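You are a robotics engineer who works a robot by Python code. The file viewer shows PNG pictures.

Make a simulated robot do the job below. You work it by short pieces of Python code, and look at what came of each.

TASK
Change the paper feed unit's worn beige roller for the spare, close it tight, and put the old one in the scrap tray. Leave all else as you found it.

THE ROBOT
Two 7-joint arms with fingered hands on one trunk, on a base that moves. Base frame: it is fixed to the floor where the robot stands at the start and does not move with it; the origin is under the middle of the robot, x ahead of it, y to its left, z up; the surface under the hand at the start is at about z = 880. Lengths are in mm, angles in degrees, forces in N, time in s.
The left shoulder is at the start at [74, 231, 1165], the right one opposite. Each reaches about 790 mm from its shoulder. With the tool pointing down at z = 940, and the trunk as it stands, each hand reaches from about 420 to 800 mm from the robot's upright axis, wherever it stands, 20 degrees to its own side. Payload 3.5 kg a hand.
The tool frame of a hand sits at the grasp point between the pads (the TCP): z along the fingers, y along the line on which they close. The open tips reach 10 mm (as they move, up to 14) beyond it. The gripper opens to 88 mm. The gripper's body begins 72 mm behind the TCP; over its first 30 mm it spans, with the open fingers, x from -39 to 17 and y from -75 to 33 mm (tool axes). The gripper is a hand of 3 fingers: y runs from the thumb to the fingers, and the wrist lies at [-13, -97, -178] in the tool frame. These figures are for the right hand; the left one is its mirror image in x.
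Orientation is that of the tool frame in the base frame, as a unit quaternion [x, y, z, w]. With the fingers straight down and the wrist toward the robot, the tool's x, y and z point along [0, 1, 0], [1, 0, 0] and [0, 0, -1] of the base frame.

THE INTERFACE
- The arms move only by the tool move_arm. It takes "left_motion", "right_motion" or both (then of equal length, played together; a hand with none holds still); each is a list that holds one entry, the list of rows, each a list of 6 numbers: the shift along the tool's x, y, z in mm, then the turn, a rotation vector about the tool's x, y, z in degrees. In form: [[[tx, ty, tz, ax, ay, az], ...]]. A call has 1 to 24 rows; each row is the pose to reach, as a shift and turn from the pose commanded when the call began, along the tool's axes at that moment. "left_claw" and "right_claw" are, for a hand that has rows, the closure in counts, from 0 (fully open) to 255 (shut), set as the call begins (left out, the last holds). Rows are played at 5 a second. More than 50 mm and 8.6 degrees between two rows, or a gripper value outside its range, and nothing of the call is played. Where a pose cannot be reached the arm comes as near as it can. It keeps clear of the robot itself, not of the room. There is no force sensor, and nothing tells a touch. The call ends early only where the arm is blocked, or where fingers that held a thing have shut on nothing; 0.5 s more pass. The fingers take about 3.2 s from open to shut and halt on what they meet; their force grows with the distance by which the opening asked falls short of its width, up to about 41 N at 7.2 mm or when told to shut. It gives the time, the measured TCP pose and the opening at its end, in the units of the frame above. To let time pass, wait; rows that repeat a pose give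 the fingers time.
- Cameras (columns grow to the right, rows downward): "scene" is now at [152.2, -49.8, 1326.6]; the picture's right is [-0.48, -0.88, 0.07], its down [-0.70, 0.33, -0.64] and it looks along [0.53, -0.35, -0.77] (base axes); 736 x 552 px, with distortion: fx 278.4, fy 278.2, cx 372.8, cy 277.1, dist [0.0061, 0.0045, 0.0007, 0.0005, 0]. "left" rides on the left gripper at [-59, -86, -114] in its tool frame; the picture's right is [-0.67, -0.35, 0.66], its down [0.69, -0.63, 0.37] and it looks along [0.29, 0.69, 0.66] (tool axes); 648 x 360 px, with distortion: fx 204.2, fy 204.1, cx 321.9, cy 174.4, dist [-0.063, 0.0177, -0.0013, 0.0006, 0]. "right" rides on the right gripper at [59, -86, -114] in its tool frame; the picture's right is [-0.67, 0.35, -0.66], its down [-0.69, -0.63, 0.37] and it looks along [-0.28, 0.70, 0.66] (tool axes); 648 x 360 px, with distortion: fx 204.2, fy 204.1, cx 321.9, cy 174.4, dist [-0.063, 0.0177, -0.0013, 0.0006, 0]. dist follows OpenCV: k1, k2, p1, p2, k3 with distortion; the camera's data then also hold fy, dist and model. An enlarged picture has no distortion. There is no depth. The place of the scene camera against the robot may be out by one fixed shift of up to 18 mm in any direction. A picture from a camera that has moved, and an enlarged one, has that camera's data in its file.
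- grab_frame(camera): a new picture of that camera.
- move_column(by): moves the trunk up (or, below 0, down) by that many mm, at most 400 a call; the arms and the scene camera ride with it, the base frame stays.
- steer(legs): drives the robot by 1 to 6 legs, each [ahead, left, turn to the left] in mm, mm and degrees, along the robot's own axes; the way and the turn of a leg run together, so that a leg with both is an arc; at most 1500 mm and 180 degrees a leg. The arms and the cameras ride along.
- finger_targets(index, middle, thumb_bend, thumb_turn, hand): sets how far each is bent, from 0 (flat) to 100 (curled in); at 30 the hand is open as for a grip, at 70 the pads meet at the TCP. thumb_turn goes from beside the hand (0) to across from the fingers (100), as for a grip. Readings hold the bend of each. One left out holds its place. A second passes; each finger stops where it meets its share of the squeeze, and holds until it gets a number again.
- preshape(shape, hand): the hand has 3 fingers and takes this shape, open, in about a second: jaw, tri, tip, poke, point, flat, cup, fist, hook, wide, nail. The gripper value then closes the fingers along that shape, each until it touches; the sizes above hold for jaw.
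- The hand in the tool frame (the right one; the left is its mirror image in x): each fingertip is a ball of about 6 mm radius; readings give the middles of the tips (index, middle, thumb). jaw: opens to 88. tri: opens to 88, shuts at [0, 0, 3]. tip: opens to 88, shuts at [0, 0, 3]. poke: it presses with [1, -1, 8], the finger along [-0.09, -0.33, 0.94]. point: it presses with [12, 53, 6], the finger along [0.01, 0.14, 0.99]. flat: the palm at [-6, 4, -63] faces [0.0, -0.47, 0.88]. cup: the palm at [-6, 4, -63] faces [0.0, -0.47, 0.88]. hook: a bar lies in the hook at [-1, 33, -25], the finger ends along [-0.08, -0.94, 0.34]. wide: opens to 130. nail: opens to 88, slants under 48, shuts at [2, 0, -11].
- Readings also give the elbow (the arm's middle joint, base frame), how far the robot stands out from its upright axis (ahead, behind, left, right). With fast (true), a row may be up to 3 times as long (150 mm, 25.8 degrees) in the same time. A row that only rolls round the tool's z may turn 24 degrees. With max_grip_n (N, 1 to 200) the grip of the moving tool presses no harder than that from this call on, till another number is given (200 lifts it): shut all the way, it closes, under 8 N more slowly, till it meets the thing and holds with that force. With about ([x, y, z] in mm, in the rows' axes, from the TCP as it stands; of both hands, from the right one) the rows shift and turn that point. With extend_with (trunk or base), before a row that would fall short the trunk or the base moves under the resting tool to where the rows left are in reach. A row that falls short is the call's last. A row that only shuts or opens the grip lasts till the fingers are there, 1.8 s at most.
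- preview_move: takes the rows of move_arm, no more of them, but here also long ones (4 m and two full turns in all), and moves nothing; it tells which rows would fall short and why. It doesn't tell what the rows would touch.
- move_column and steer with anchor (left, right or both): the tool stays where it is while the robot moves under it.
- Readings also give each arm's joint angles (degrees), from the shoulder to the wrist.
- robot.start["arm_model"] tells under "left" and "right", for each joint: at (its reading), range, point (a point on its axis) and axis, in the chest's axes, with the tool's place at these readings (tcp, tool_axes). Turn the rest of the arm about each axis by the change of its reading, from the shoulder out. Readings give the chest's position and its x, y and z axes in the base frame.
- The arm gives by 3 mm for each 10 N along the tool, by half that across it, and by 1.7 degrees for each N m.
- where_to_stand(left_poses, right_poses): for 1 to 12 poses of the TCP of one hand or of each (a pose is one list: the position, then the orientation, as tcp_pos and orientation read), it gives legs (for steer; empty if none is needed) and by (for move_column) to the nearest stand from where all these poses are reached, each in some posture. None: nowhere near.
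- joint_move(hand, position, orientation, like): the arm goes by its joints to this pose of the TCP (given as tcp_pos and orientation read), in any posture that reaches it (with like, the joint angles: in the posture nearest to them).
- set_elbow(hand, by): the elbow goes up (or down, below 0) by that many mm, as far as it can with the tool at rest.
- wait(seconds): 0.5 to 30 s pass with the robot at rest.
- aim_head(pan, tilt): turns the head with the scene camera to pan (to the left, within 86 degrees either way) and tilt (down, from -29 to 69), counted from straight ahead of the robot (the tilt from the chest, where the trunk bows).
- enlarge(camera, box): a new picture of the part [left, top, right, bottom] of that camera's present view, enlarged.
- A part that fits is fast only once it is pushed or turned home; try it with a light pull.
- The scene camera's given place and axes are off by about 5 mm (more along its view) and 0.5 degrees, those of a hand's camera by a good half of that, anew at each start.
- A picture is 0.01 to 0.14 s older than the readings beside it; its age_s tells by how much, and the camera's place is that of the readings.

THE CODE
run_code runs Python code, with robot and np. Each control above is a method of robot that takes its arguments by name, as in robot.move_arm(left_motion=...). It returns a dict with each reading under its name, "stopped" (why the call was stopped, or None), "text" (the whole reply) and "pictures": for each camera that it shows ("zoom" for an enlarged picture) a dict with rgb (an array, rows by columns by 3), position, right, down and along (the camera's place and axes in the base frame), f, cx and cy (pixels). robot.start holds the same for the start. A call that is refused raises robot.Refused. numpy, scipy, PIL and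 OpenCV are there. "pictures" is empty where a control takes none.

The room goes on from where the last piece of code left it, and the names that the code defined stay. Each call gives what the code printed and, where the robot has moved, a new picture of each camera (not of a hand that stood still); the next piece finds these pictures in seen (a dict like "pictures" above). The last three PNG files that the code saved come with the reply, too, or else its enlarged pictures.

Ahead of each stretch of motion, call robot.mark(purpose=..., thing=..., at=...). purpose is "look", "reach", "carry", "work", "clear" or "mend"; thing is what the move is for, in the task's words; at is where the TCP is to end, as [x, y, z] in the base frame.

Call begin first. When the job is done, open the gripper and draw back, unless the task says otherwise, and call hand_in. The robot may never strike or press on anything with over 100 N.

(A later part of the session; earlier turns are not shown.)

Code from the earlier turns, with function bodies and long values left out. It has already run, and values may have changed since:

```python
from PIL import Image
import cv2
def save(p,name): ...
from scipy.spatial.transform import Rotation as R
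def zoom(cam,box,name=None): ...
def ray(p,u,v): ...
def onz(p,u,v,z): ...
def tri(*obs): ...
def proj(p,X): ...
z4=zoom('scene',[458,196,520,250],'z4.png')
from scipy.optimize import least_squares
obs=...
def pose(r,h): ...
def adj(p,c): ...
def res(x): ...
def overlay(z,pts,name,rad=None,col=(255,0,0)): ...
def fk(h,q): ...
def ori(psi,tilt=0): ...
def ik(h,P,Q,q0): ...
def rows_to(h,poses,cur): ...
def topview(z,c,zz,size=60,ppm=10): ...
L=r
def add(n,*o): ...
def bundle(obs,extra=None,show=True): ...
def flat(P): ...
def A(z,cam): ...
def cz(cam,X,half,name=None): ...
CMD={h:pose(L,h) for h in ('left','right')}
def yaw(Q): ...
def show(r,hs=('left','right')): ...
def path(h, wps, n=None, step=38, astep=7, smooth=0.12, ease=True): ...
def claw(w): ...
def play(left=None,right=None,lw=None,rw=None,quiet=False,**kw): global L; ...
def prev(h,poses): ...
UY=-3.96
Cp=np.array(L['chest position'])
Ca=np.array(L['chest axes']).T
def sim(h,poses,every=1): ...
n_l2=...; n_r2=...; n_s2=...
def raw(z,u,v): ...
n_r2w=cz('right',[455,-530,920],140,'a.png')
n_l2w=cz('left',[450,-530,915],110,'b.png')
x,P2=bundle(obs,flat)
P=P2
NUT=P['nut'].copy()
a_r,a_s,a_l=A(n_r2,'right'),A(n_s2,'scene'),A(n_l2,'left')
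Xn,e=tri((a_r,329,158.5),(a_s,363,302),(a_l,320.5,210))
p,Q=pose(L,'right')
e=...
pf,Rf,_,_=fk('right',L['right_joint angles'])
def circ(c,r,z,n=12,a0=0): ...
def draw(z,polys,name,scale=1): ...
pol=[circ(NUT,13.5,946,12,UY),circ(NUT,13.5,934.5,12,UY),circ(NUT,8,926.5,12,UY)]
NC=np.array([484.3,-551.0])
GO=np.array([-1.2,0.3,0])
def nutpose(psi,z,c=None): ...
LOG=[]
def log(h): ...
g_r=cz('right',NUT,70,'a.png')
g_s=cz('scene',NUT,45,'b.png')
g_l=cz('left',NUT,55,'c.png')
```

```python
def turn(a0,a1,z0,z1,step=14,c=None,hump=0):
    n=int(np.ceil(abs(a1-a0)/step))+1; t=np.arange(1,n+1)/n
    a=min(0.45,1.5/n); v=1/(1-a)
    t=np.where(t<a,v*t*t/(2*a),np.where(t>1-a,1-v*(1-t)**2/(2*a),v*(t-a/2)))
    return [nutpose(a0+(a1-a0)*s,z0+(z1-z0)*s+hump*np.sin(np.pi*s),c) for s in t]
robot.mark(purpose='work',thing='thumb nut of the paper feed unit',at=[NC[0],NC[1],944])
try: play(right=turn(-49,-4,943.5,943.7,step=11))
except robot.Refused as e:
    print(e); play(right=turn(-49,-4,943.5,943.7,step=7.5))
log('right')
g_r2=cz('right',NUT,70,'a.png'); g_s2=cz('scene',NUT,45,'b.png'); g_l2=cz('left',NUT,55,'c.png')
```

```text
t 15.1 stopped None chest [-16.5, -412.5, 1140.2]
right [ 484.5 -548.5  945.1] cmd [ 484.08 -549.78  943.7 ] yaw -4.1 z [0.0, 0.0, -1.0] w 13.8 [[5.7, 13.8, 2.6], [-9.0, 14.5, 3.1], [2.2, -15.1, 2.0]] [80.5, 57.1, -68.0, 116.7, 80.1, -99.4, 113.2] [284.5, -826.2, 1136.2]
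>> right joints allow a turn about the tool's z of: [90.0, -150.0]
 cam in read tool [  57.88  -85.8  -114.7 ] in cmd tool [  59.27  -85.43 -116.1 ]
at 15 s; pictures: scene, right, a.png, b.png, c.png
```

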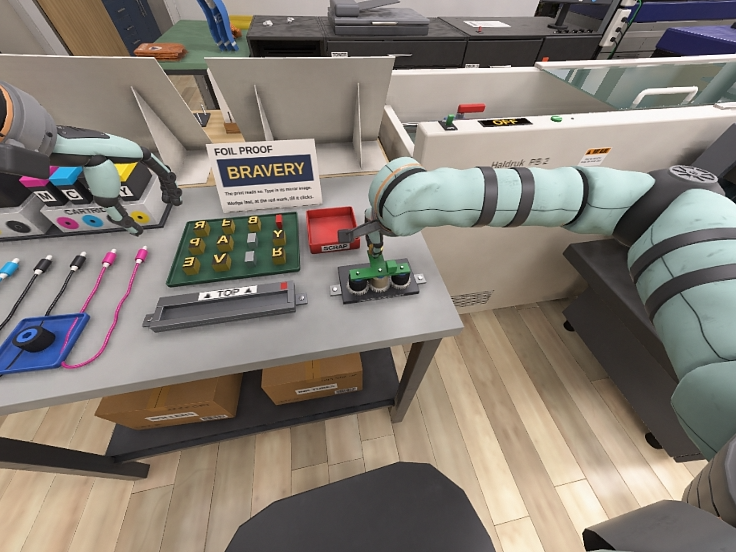

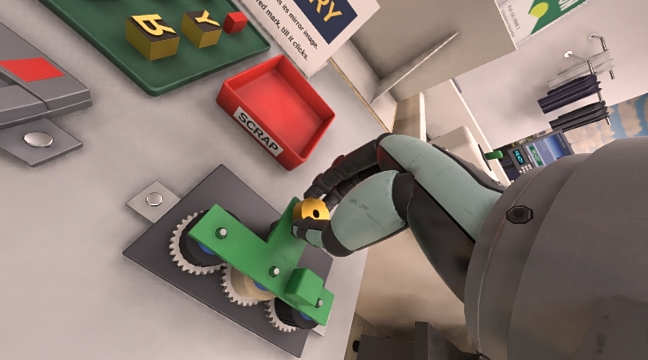

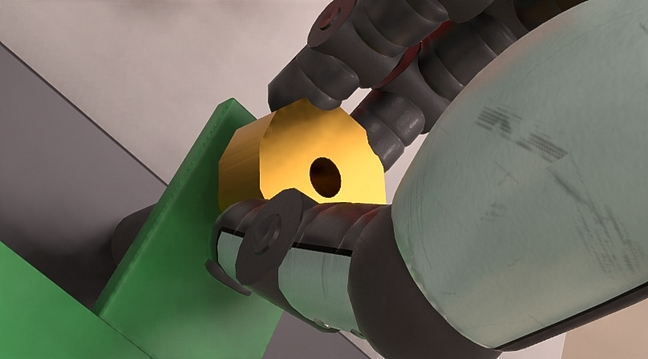

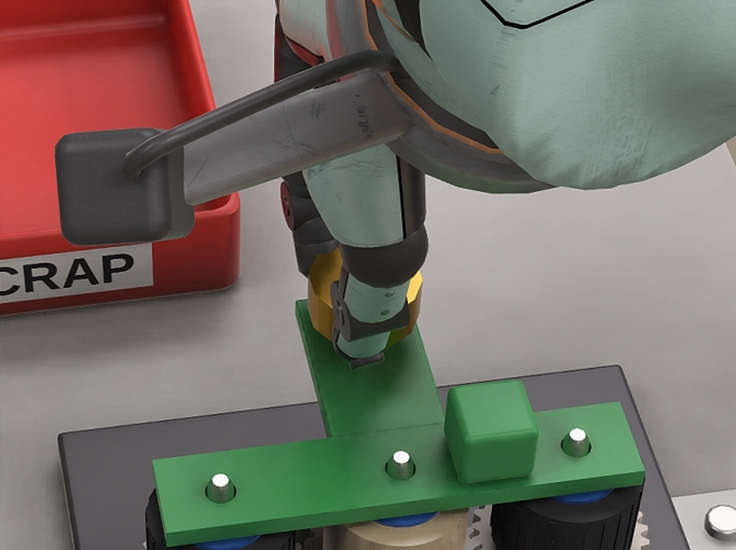

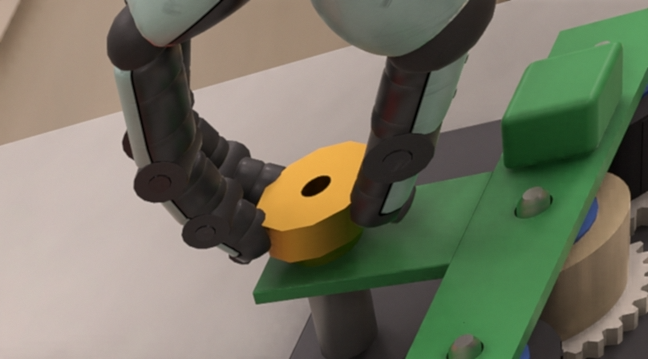

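```python
play(right=turn(-4,131,943.7,944.5)); log('right')
g_r3=cz('right',NUT,70,'a.png'); g_s3=cz('scene',NUT,45,'b.png'); g_l3=cz('left',NUT,55,'c.png')
```

```text
t 17.6 stopped None chest [-18.9, -413.4, 1141.0]
right [ 482.  -554.9  946.7] cmd [ 483.59 -552.01  944.5 ] yaw 130.6 z [0.003, 0.003, -1.0] w 13.8 [[5.3, 12.6, 3.0], [-7.5, 15.5, 3.4], [0.4, -15.5, 2.3]] [79.0, 44.4, -56.5, 69.5, 155.0, -117.3, -49.6] [309.1, -772.7, 1103.2]
>> right joints allow a turn about the tool's z of: [180.0, -10.0]
 cam in read tool [  57.84  -85.07 -113.4 ] in cmd tool [  62.03  -85.85 -115.3 ]
at 18 s; pictures: scene, right, a.png, b.png, c.png
```

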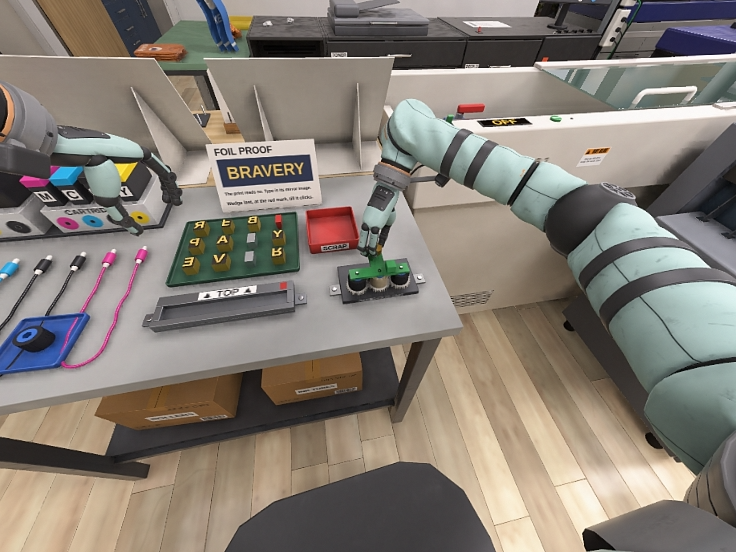

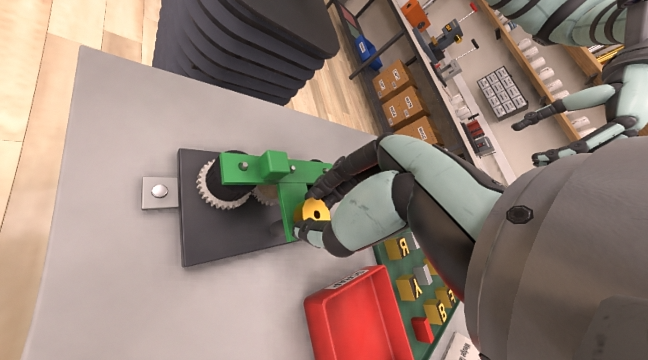

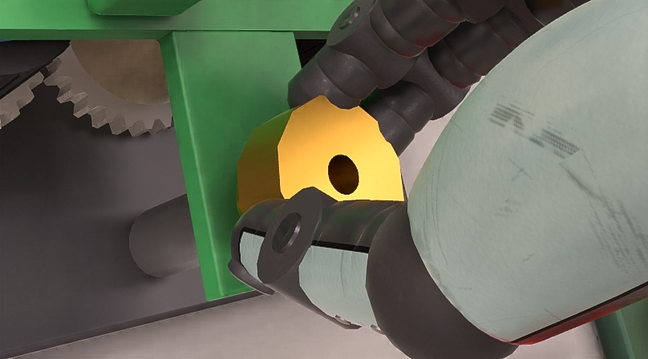

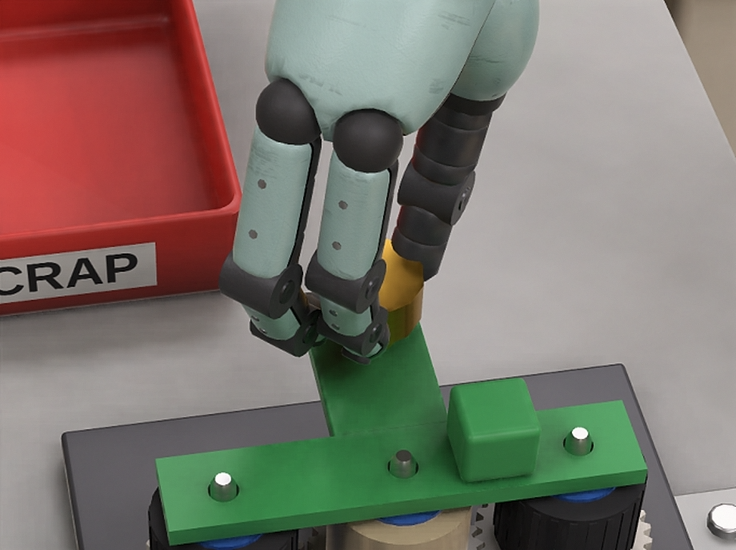

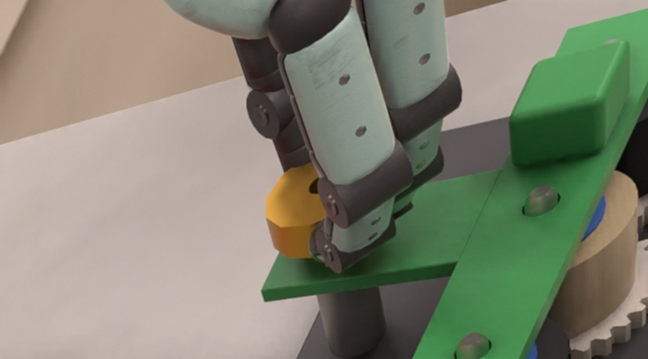

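```python
def axis_z(z,u,v,c):
    o,d=ray(z,u,v); t=np.dot(np.array(c[:2])-o[:2],d[:2])/np.dot(d[:2],d[:2]); X=o+t*d; return X
for z,u,v in ((n_r2,329,158.5),(g_r,322,186),(g_r2,325.5,177.5),(g_r3,343.5,175)): print(axis_z(A(z,'right'),u,v,NUT))
def crop(z,X,w=110,h=110,s=3):
    u,v=proj(z,X)[0]; M=np.array([[s,0,-s*(u-w)],[0,s,-s*(v-h)]])
    return cv2.warpAffine(z['rgb'],M,(int(2*w*s),int(2*h*s)),flags=cv2.INTER_CUBIC)
Image.fromarray(np.hstack([crop(A(z,'left'),NUT+[7,0,-10],55,90,3) for z in (n_l2,g_l,g_l2,g_l3)])).save('a.png')
g_r3w=cz('right',[460,-570,920],120,'b.png')
```

```text
[ 485.33 -552.73  946.68]
[ 483.52 -552.92  944.65]
[ 484.78 -552.99  946.53]
[ 485.43 -552.75  949.79]
at 18 s; pictures: a.png, b.png
```

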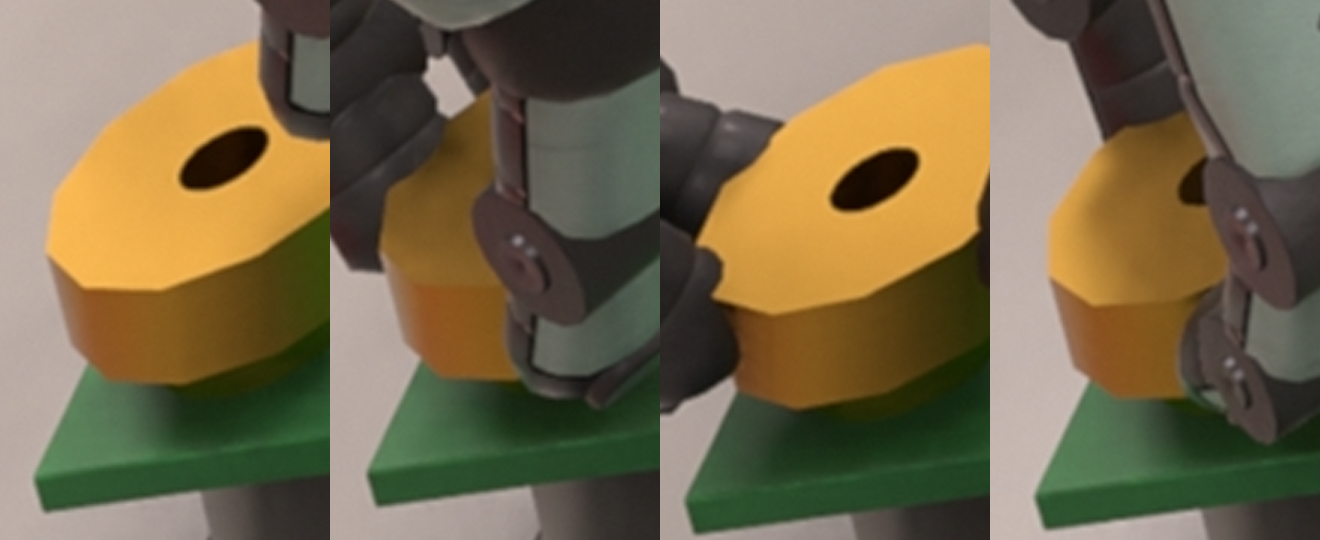

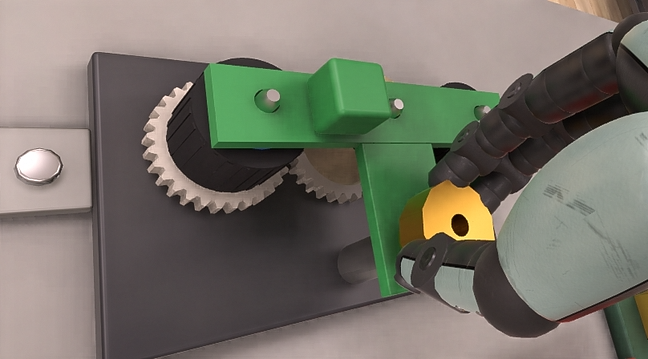

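```python
RU=R.from_euler('z',UY,degrees=True)
O=np.array([440.75,-549.9,0])
for k in ('pinL','pinM','pinR','nut','plateFL','plateNL','plateFR','plateNR','plateT','baseFL','baseNL','baseFR','baseNR','bolt','boltUR'): print(k,RU.inv().apply(P[k]-O))
def U(u,v,z): return O+RU.apply([u,v,z])
def pnp(z,cam,pts,sp=1.2,sr=0.25):
    a=A(z,cam); X=np.array([P[k] if isinstance(k,str) else k for k,u,v in pts]); uv=np.array([(u,v) for k,u,v in pts],float)
    s=least_squares(lambda c: np.r_[(proj(adj(a,c),X)-uv).ravel()/0.8,c[:3]/sp,c[3:]/sr],np.zeros(6))
    print('  pnp',s.x,'res',np.round(s.fun[:-6]*0.8,1)); return adj(a,s.x)
a=pnp(g_r3w,'right',[('boltUR',39,164),('baseNR',94,53),('plateNR',213,64),('plateFR',222,143),('pinR',273,96),('pinM',398,104),('pinL',486,111)])
print(axis_z(a,459.5,224,NUT))
zz=cz('right',[455,-570,930],70,'a.png')
```

```text
pinL [ -0.06  42.21 931.23]
pinM [ -0.21  -0.   931.15]
pinR [  0.15 -42.18 930.8 ]
nut [ 44.29   0.17 946.07]
plateFL [ 12.19  56.01 926.59]
plateNL [ -9.85  56.35 926.22]
plateFR [ 12.23 -56.15 926.78]
plateNR [ -9.88 -56.08 926.61]
plateT [ 58.07  13.8  926.46]
baseFL [ 58.18  74.72 888.15]
baseNL [-31.41  74.83 888.01]
baseFR [ 58.43 -74.48 888.18]
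baseNR [-30.41 -74.45 887.95]
bolt [  3.81  87.27 886.11]
boltUR [  4.1  -87.22 886.31]
  pnp [-3.5  -0.   -2.89  0.14  0.47  0.03] res [ 0.8  0.7  1.2 -0.9 -1.7  0.4 -2.5 -0.4  0.9  0.4  0.7 -0.1  0.9 -0.3]
[ 484.38 -552.83  946.47]
at 18 s; pictures: a.png
```

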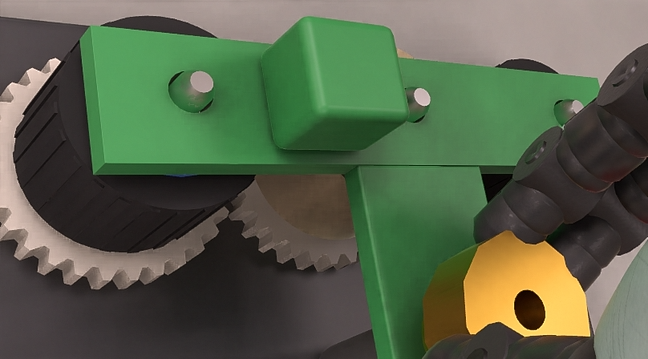

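```python
def regrip(a0,a1,z0,z1,force=15):
    play(right=[CMD['right']],rw=38,quiet=True)
    play(right=turn(a0,a1,z0,z1,step=20,hump=10),quiet=True)
    play(right=[CMD['right']],rw=0,max_grip_n=force,quiet=True)
play(right=[CMD['right']],rw=38,quiet=True)
play(right=turn(131,-45,944.5,944,step=20,hump=10))
h_s=cz('scene',NUT,45,'a.png'); h_l=cz('left',NUT,55,'b.png'); h_r=cz('right',NUT,70,'c.png')
```

```text
Traceback (most recent call last):
  File "code23", line 7, in <module>
    play(right=turn(131,-45,944.5,944,step=20,hump=10))
    ~~~~^^^^^^^^^^^^^^^^^^^^^^^^^^^^^^^^^^^^^^^^^^^^^^^
  File "code11", line 40, in play
    L=robot.move_arm(**a)
Refused: row 2 steps farther than a row can; nothing moved
at 19 s; pictures: scene, right
```

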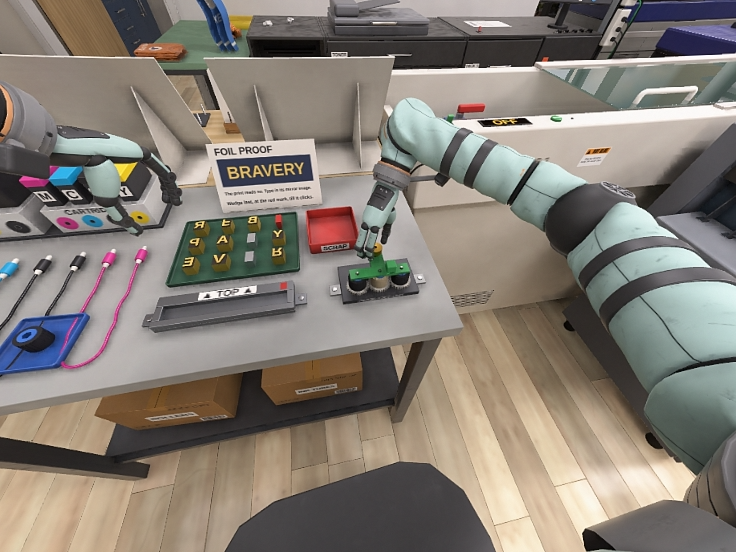

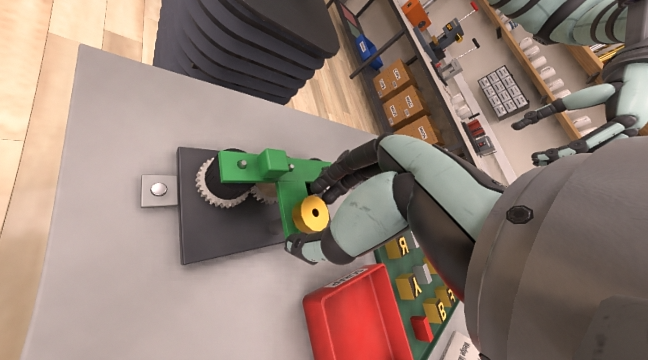

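```python
def back(a0,a1,z0,z1,up=9,c=None):
    sg=np.sign(a1-a0); b0=a0+8*sg; b1=a1-10*sg; n=int(np.ceil(abs(b1-b0)/20))
    return [nutpose(b0,z0+up,c)]+[nutpose(b0+(b1-b0)*i/n,z0+up,c) for i in range(1,n+1)]+[nutpose(a1-2*sg,z1+3,c),nutpose(a1,z1,c)]
print(L['right_grip_width'],L['right_fingertips'])
play(right=back(131,-47,944.5,944))
h_s=cz('scene',NUT,45,'a.png'); h_l=cz('left',NUT,55,'b.png'); h_r=cz('right',NUT,70,'c.png')
```

```text
37.1 [[5.6, 25.0, 3.8], [-8.9, 25.1, 3.8], [-0.1, -26.8, 1.9]]
t 21.7 stopped None chest [-17.6, -413.1, 1140.7]
right [ 487.4 -550.8  946.8] cmd [ 484.97 -549.96  944.  ] yaw -46.9 z [0.008, 0.001, -1.0] w 36.8 [[5.6, 25.0, 3.8], [-8.9, 25.1, 3.8], [0.3, -25.5, 3.0]] [98.0, 46.6, -86.3, 105.7, 106.2, -122.7, 168.8] [320.0, -756.3, 1189.6]
>> right joints allow a turn about the tool's z of: [50.0, -190.0]
at 22 s; pictures: scene, right, a.png, b.png, c.png
```

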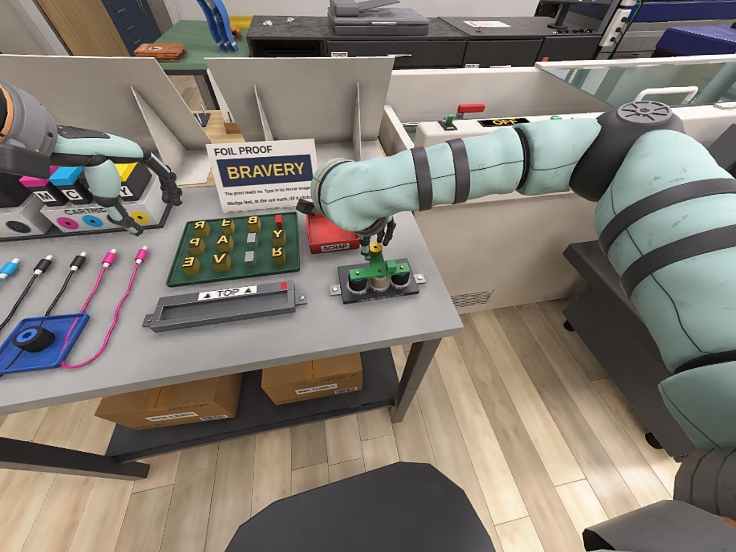

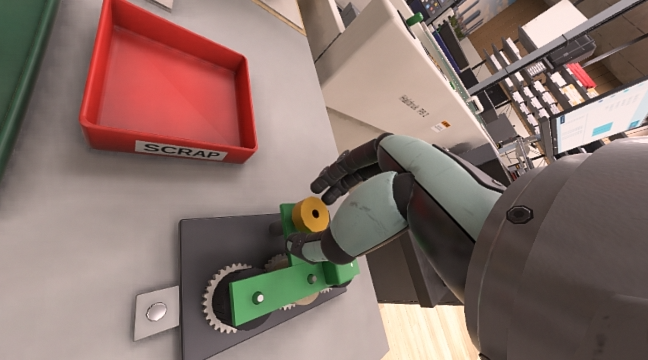

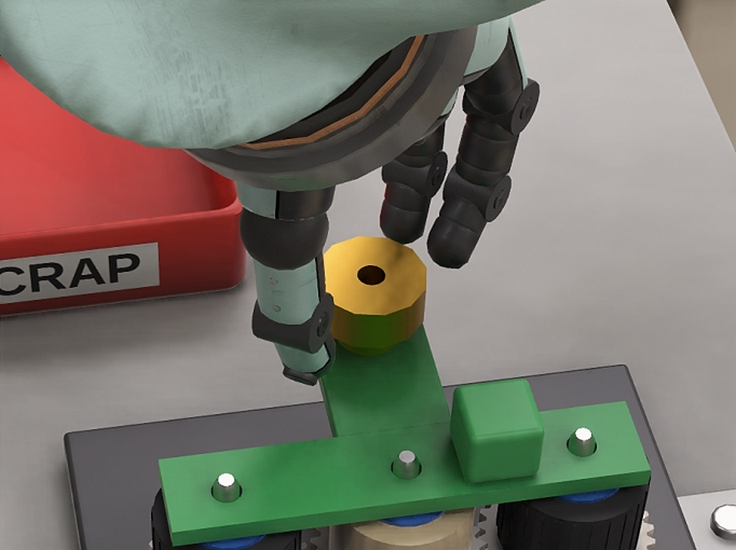

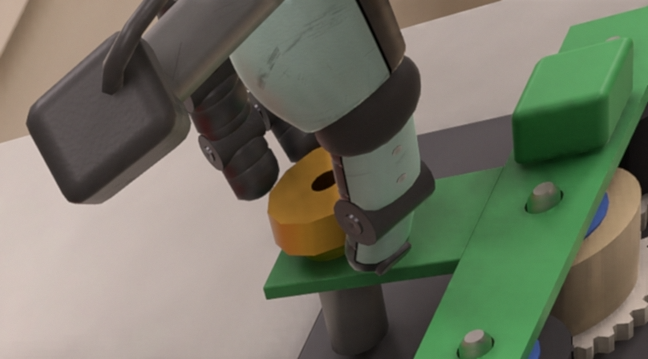

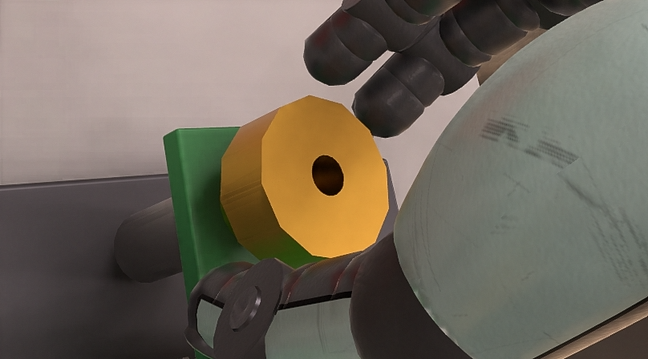

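```python
play(right=[CMD['right']],rw=0,max_grip_n=14)
g_r4=cz('right',NUT,70)
play(right=turn(-47,131,944,947,step=17)); log('right')
g_r5=cz('right',NUT,70); g_s5=cz('scene',NUT,45,'b.png'); g_l5=cz('left',NUT,55,'c.png')
Image.fromarray(np.vstack([g_r4['rgb'],g_r5['rgb']])).save('a.png')
```

```text
t 23.2 stopped None chest [-17.4, -413.1, 1140.7]
right [ 487.7 -550.6  946.7] cmd [ 484.97 -549.96  944.  ] yaw -46.8 z [0.008, -0.003, -1.0] w 18.3 [[4.7, 14.8, 3.1], [-9.4, 13.9, 2.7], [1.1, -17.1, 1.6]] [98.0, 46.6, -86.3, 105.6, 106.2, -122.8, 168.7] [322.0, -755.2, 1188.6]
>> right joints allow a turn about the tool's z of: [50.0, -190.0]
t 26.0 stopped None chest [-17.7, -413.2, 1142.7]
right [ 483.8 -552.9  947.7] cmd [ 483.59 -552.01  947.  ] yaw 130.8 z [-0.001, 0.008, -1.0] w 16.8 [[5.2, 14.2, 3.8], [-9.9, 15.6, 4.0], [0.1, -15.7, 2.0]] [79.6, 44.7, -57.7, 69.2, 155.7, -116.5, -50.5] [310.3, -774.2, 1108.5]
>> right joints allow a turn about the tool's z of: [180.0, -10.0]
 cam in read tool [  59.03  -85.2  -113.66] in cmd tool [  60.35  -86.51 -113.5 ]
at 26 s; pictures: scene, right, b.png, c.png, a.png
```

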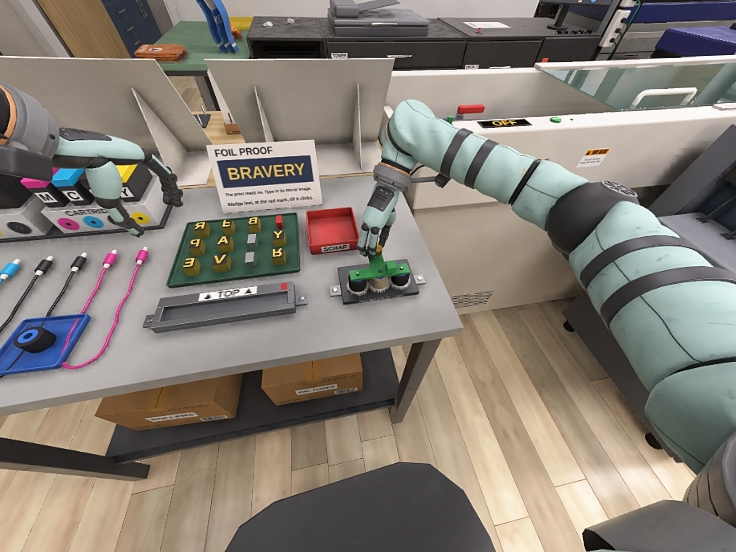

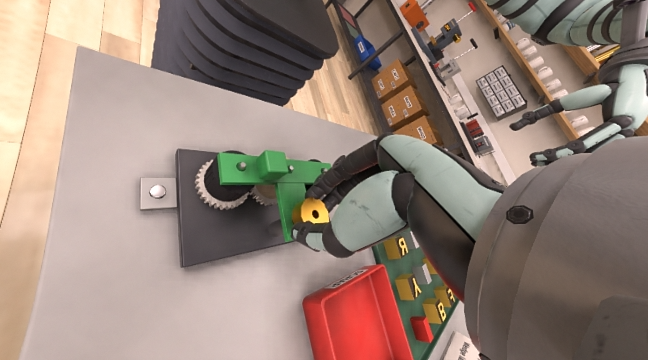

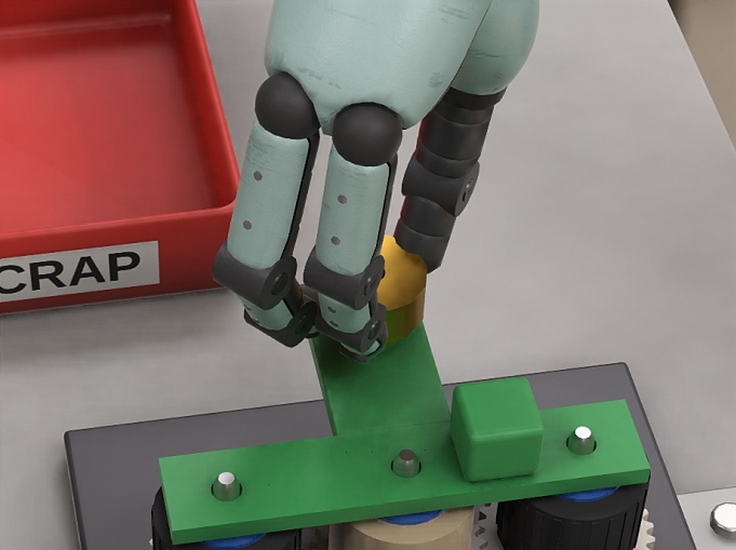

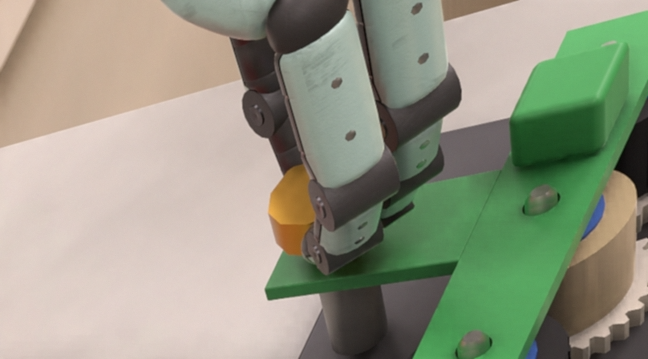

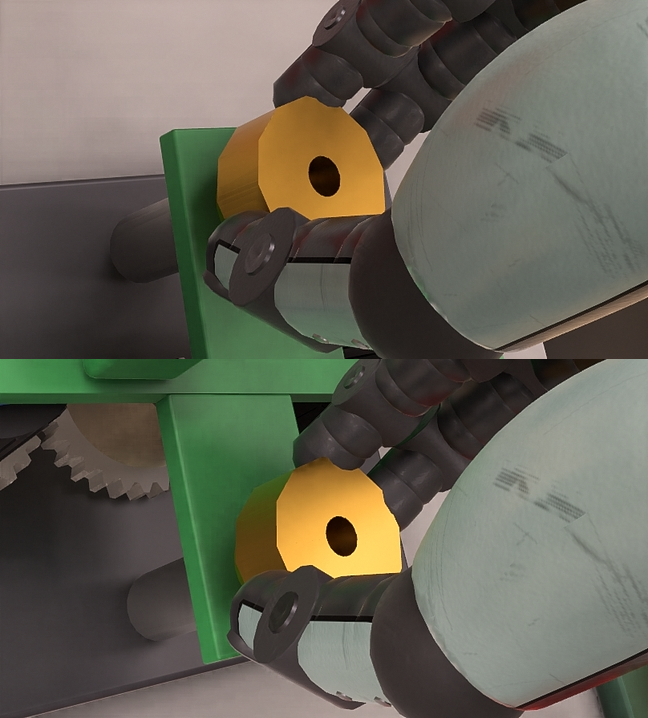

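```python
def stroke_out(zg,ze):
    z=CMD['right'][0][2]
    play(right=[CMD['right']],rw=38,quiet=True)
    play(right=back(131,-47,z,zg,up=6),quiet=True)
    a=cz('scene',NUT,45)
    play(right=[CMD['right']],rw=0,max_grip_n=14,quiet=True)
    b=cz('right',NUT,70)
    play(right=turn(-47,131,zg,ze,step=17)); log('right')
    c=cz('right',NUT,70); d=cz('scene',NUT,45); e=cz('left',NUT,55,'c.png')
    Image.fromarray(np.vstack([b['rgb'],c['rgb']])).save('a.png'); Image.fromarray(np.hstack([a['rgb'],d['rgb']])).save('b.png')
    return a,b,c,d,e
st3=stroke_out(944.3,948.3)
```

```text
t 34.3 stopped None chest [-17.0, -411.9, 1142.9]
right [ 485.  -553.2  948.8] cmd [ 483.59 -552.01  948.3 ] yaw 131.1 z [0.004, 0.008, -1.0] w 16.3 [[4.0, 15.5, 3.3], [-8.3, 14.6, 3.9], [-0.5, -17.1, 1.9]] [80.4, 45.0, -59.1, 69.3, 156.0, -115.5, -51.8] [313.1, -777.0, 1115.6]
>> right joints allow a turn about the tool's z of: [230.0, -10.0]
 cam in read tool [  57.05  -85.89 -113.55] in cmd tool [  57.47  -88.22 -113.3 ]
at 34 s; pictures: scene, c.png, a.png, b.png
```

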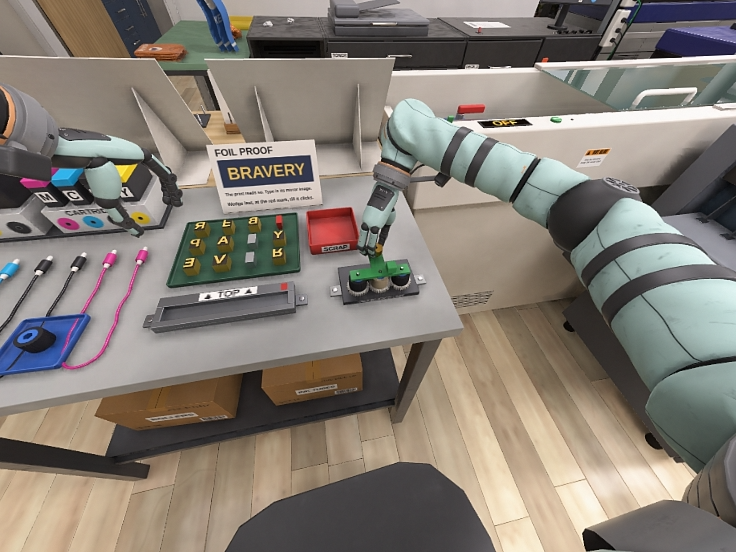

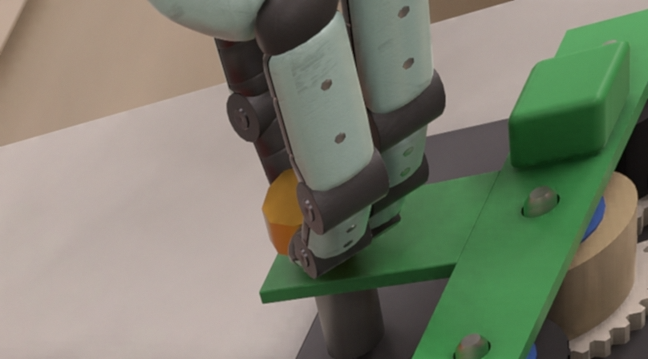

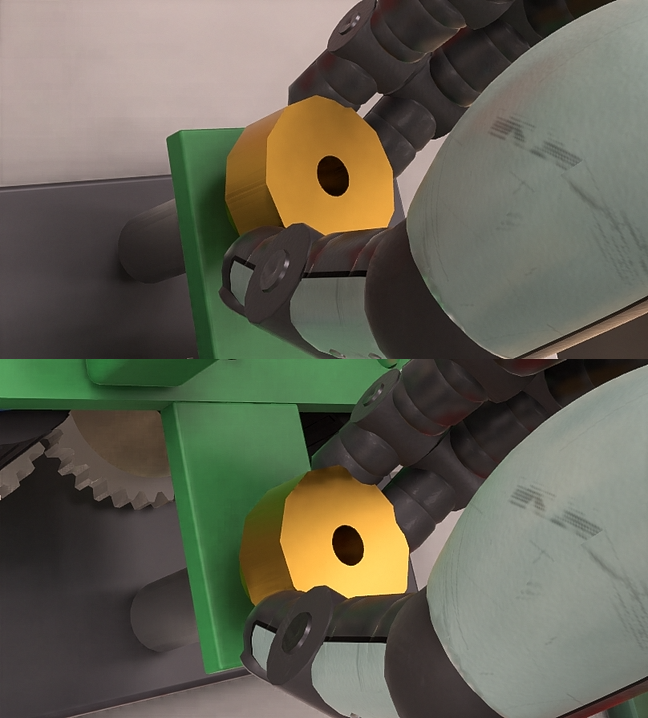

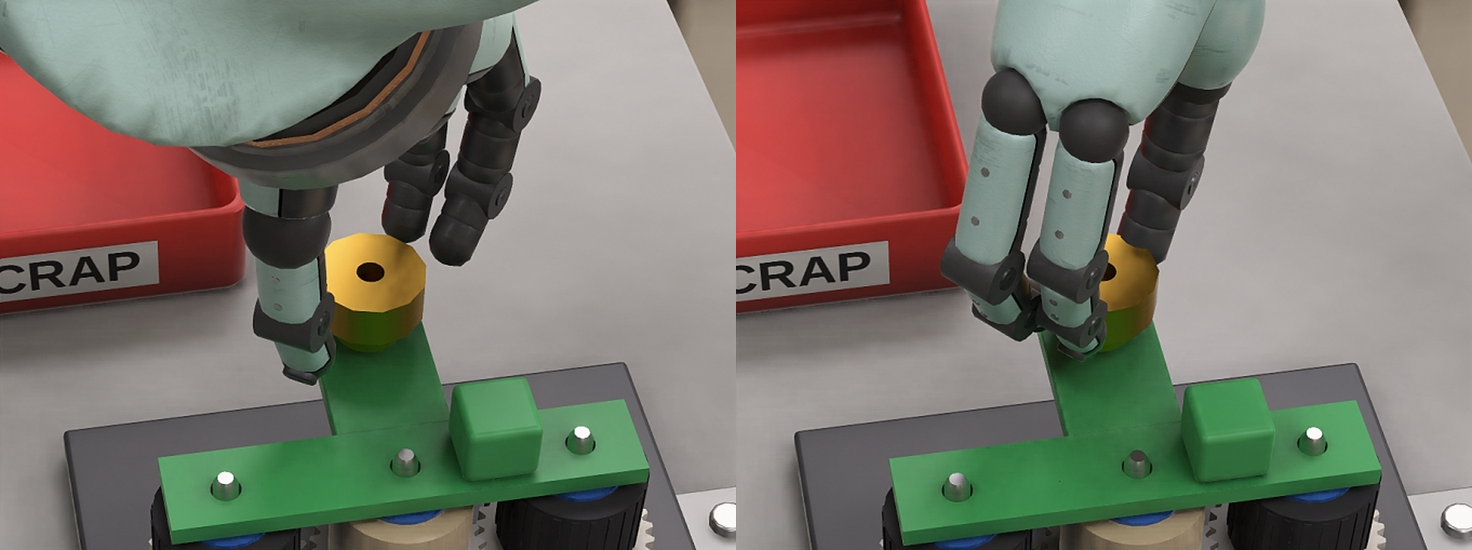

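```python
st4=stroke_out(945,949)
```

```text
t 42.7 stopped None chest [-16.4, -412.0, 1142.0]
right [ 484.  -551.8  948.8] cmd [ 483.59 -552.01  949.  ] yaw 131.2 z [0.004, 0.006, -1.0] w 16.1 [[6.0, 15.4, 4.0], [-8.3, 13.6, 3.1], [-1.1, -18.1, 2.3]] [81.4, 45.4, -61.1, 69.3, 156.6, -114.2, -53.0] [314.3, -777.3, 1117.9]
>> right joints allow a turn about the tool's z of: [230.0, -10.0]
 cam in read tool [  57.24  -85.64 -113.44] in cmd tool [  57.26  -86.15 -112.7 ]
at 43 s; pictures: scene, c.png, a.png, b.png
```

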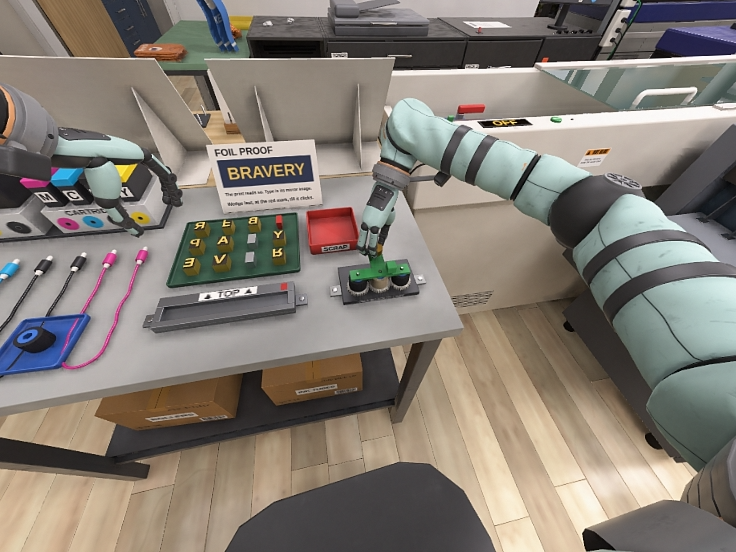

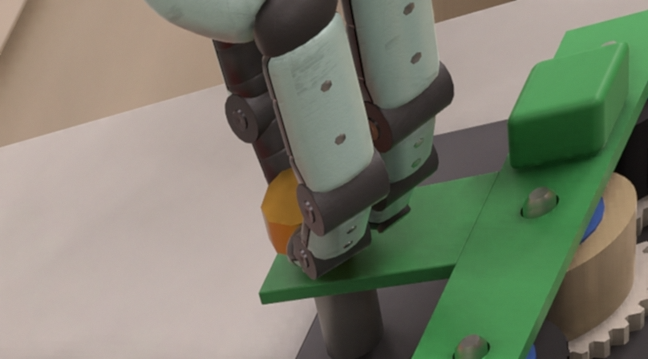

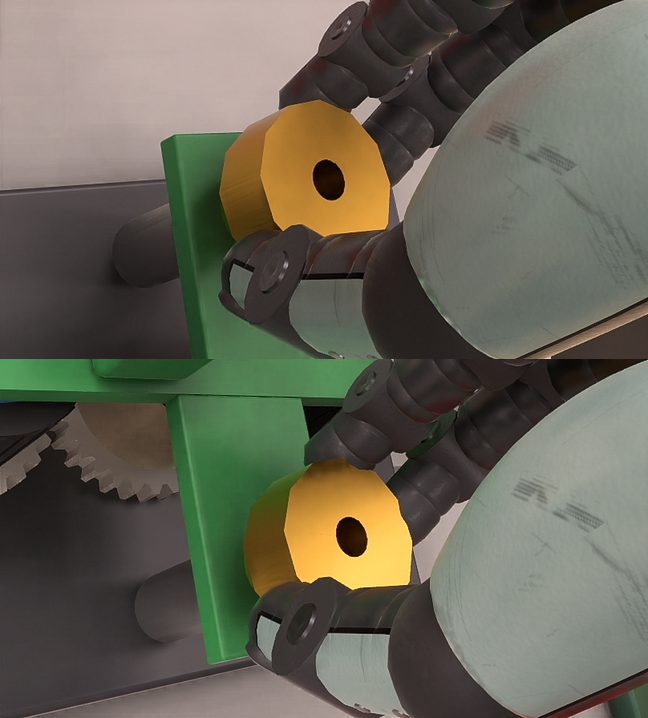

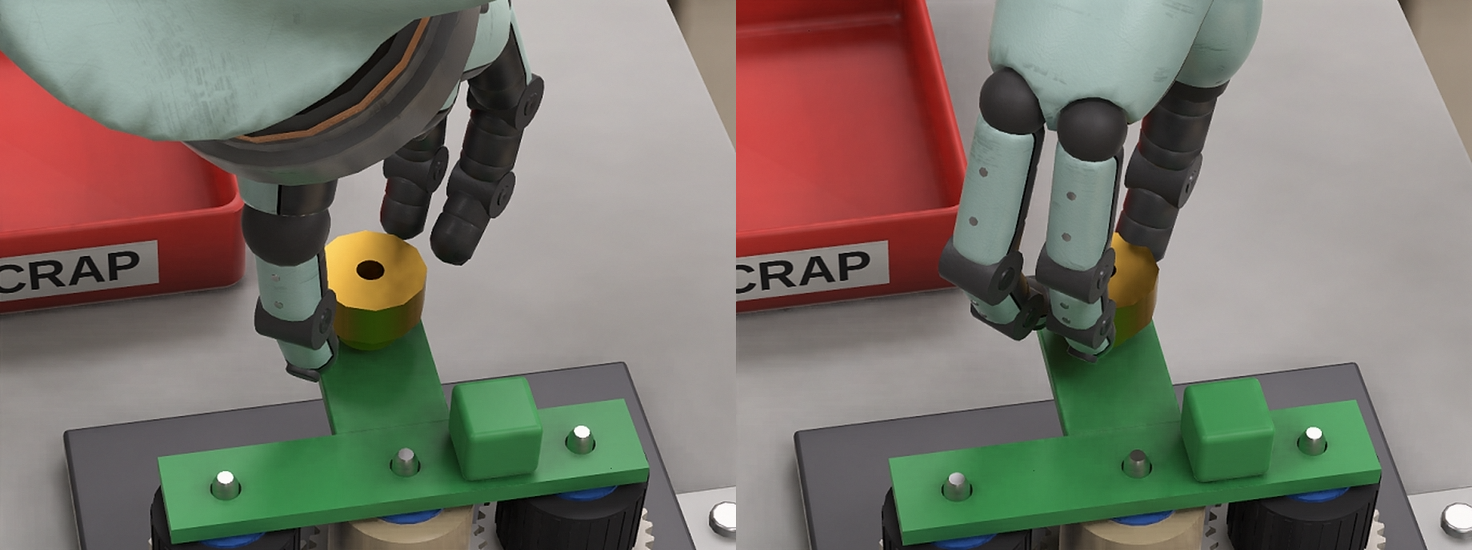

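```python
def align(ref,z,box):
    x0,y0,x1,y1=box; t=ref['rgb'][y0:y1,x0:x1].astype(np.float32); m=cv2.matchTemplate(z['rgb'].astype(np.float32),t,cv2.TM_CCOEFF_NORMED)
    j,i=np.unravel_index(m.argmax(),m.shape)
    dx=(m[j,i-1]-m[j,i+1])/(2*(m[j,i-1]-2*m[j,i]+m[j,i+1])); dy=(m[j-1,i]-m[j+1,i])/(2*(m[j-1,i]-2*m[j,i]+m[j+1,i]))
    return np.array([i+dx-x0,j+dy-y0])
def strip(zs_,name):
    out=[]
    for z in zs_:
        d=align(g_s,z,(30,400,140,520))
        M=np.array([[3,0,-3*(335+d[0])],[0,3,-3*(215+d[1])]]); im=cv2.warpAffine(z['rgb'],M,(290,450),flags=cv2.INTER_CUBIC)
        for yy in range(0,450,30): im[yy,::6]=(255,0,0)
        out.append(im)
    while len(out)%4: out.append(out[0]*0)
    Image.fromarray(np.vstack([np.hstack(out[i:i+4]) for i in range(0,len(out),4)])).save(name)
strip([g_s,h_s,st3[0],st4[0],g_s3,g_s5,st3[3],st4[3]],'a.png')
print(proj(A(g_s,'scene'),[NUT,NUT+[0,0,1]]))
```

```text
[[365.09 276.79]
 [365.27 273.76]]
at 43 s; pictures: a.png
```

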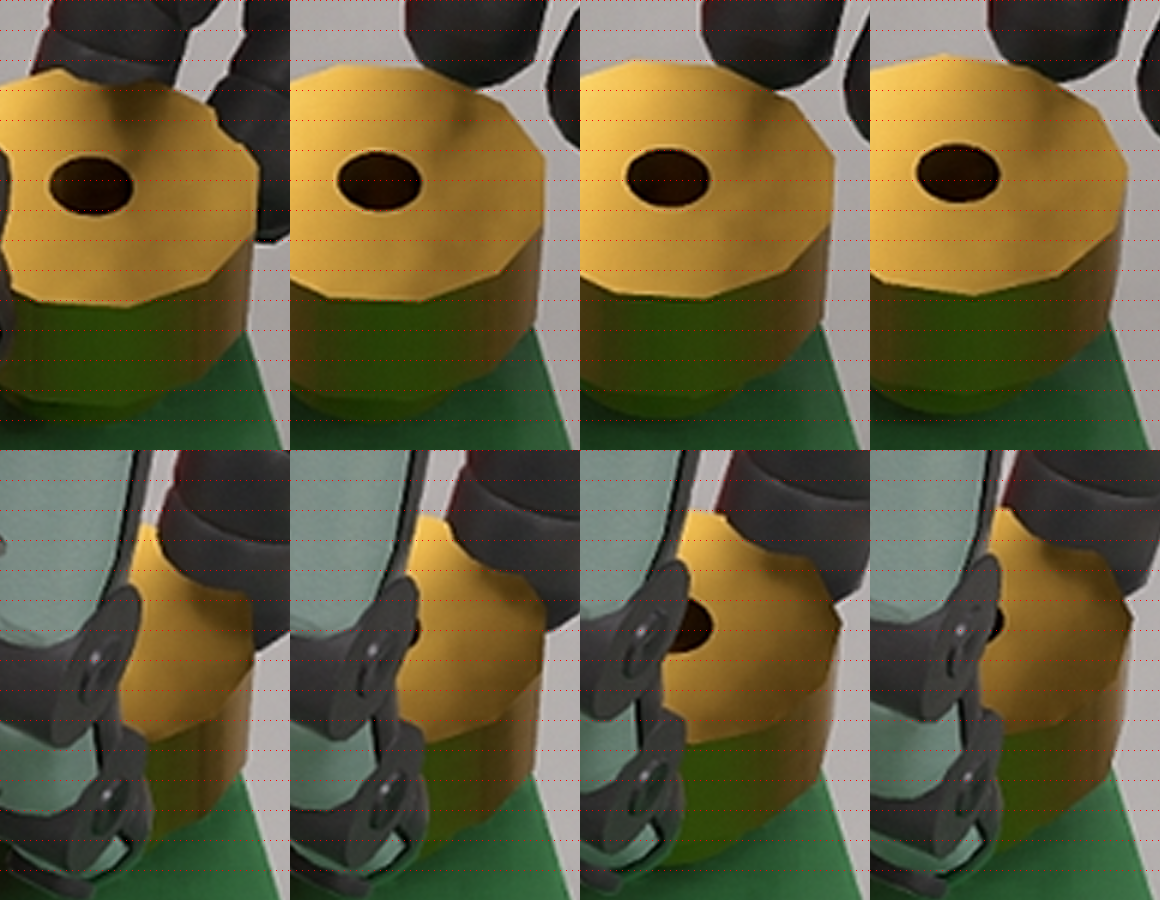

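```python
st5=stroke_out(945,949)
strip([g_s,st4[0],st5[0],st5[3]],'b.png')
```

```text
t 51.2 stopped None chest [-15.9, -413.4, 1142.1]
right [ 485.  -552.   948.4] cmd [ 483.59 -552.01  949.  ] yaw 131.2 z [0.0, 0.011, -1.0] w 18.7 [[4.4, 15.4, 3.1], [-8.8, 14.7, 2.6], [-0.3, -17.1, 2.7]] [82.1, 45.8, -62.4, 69.2, 157.6, -113.6, -53.6] [309.9, -775.9, 1121.1]
>> right joints allow a turn about the tool's z of: [230.0, -10.0]
 cam in read tool [  59.52  -85.29 -114.52] in cmd tool [  58.95  -87.34 -112.8 ]
at 51 s; pictures: scene, c.png, a.png, b.png
```

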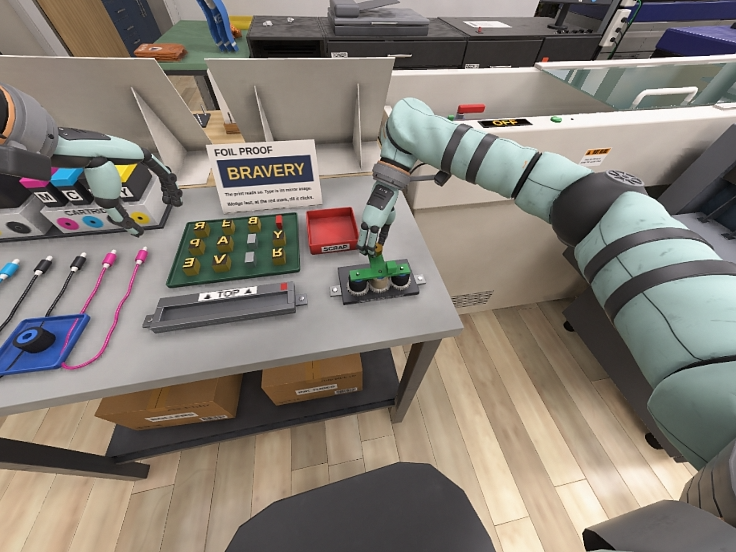

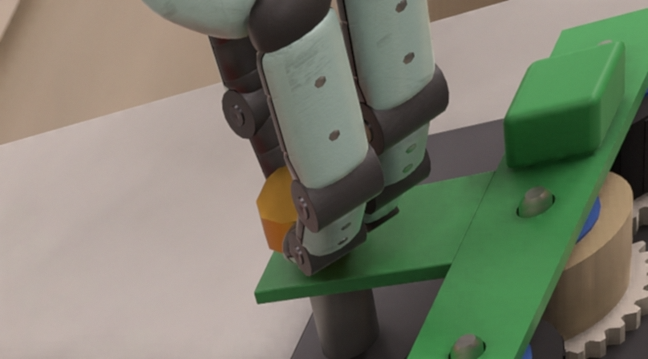

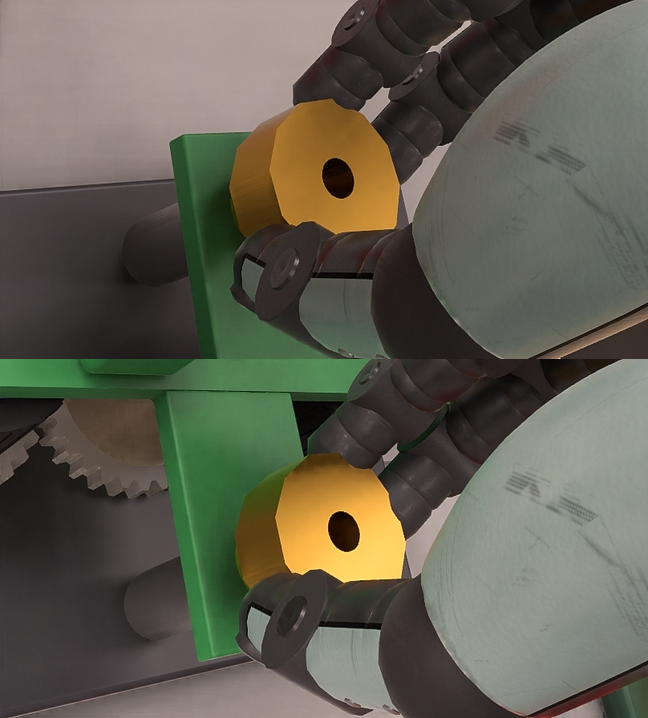

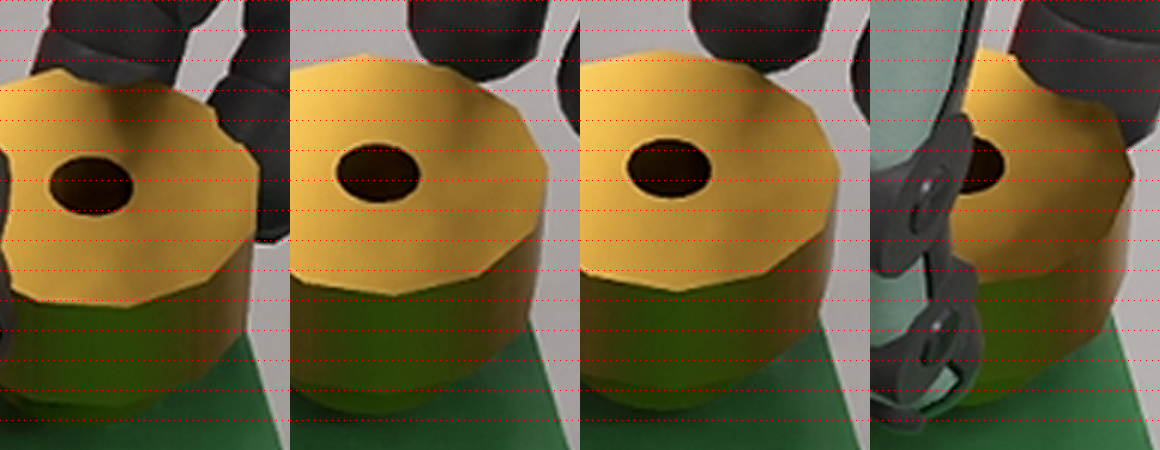

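```python
st6=stroke_out(945.3,949.3)
strip([g_s,st5[0],st6[0],st6[3]],'b.png')
```

```text
t 59.6 stopped None chest [-15.6, -413.7, 1140.2]
right [ 484.  -552.6  950. ] cmd [ 483.59 -552.01  949.3 ] yaw 131.2 z [0.007, 0.005, -1.0] w 19.8 [[6.2, 15.9, 2.9], [-8.7, 15.2, 2.5], [0.2, -15.7, 2.1]] [83.5, 46.7, -64.6, 69.9, 158.2, -112.0, -54.7] [314.6, -777.4, 1124.9]
>> right joints allow a turn about the tool's z of: [230.0, -10.0]
 cam in read tool [  58.09  -86.14 -113.4 ] in cmd tool [  58.76  -86.97 -113.7 ]
at 60 s; pictures: scene, c.png, a.png, b.png
```

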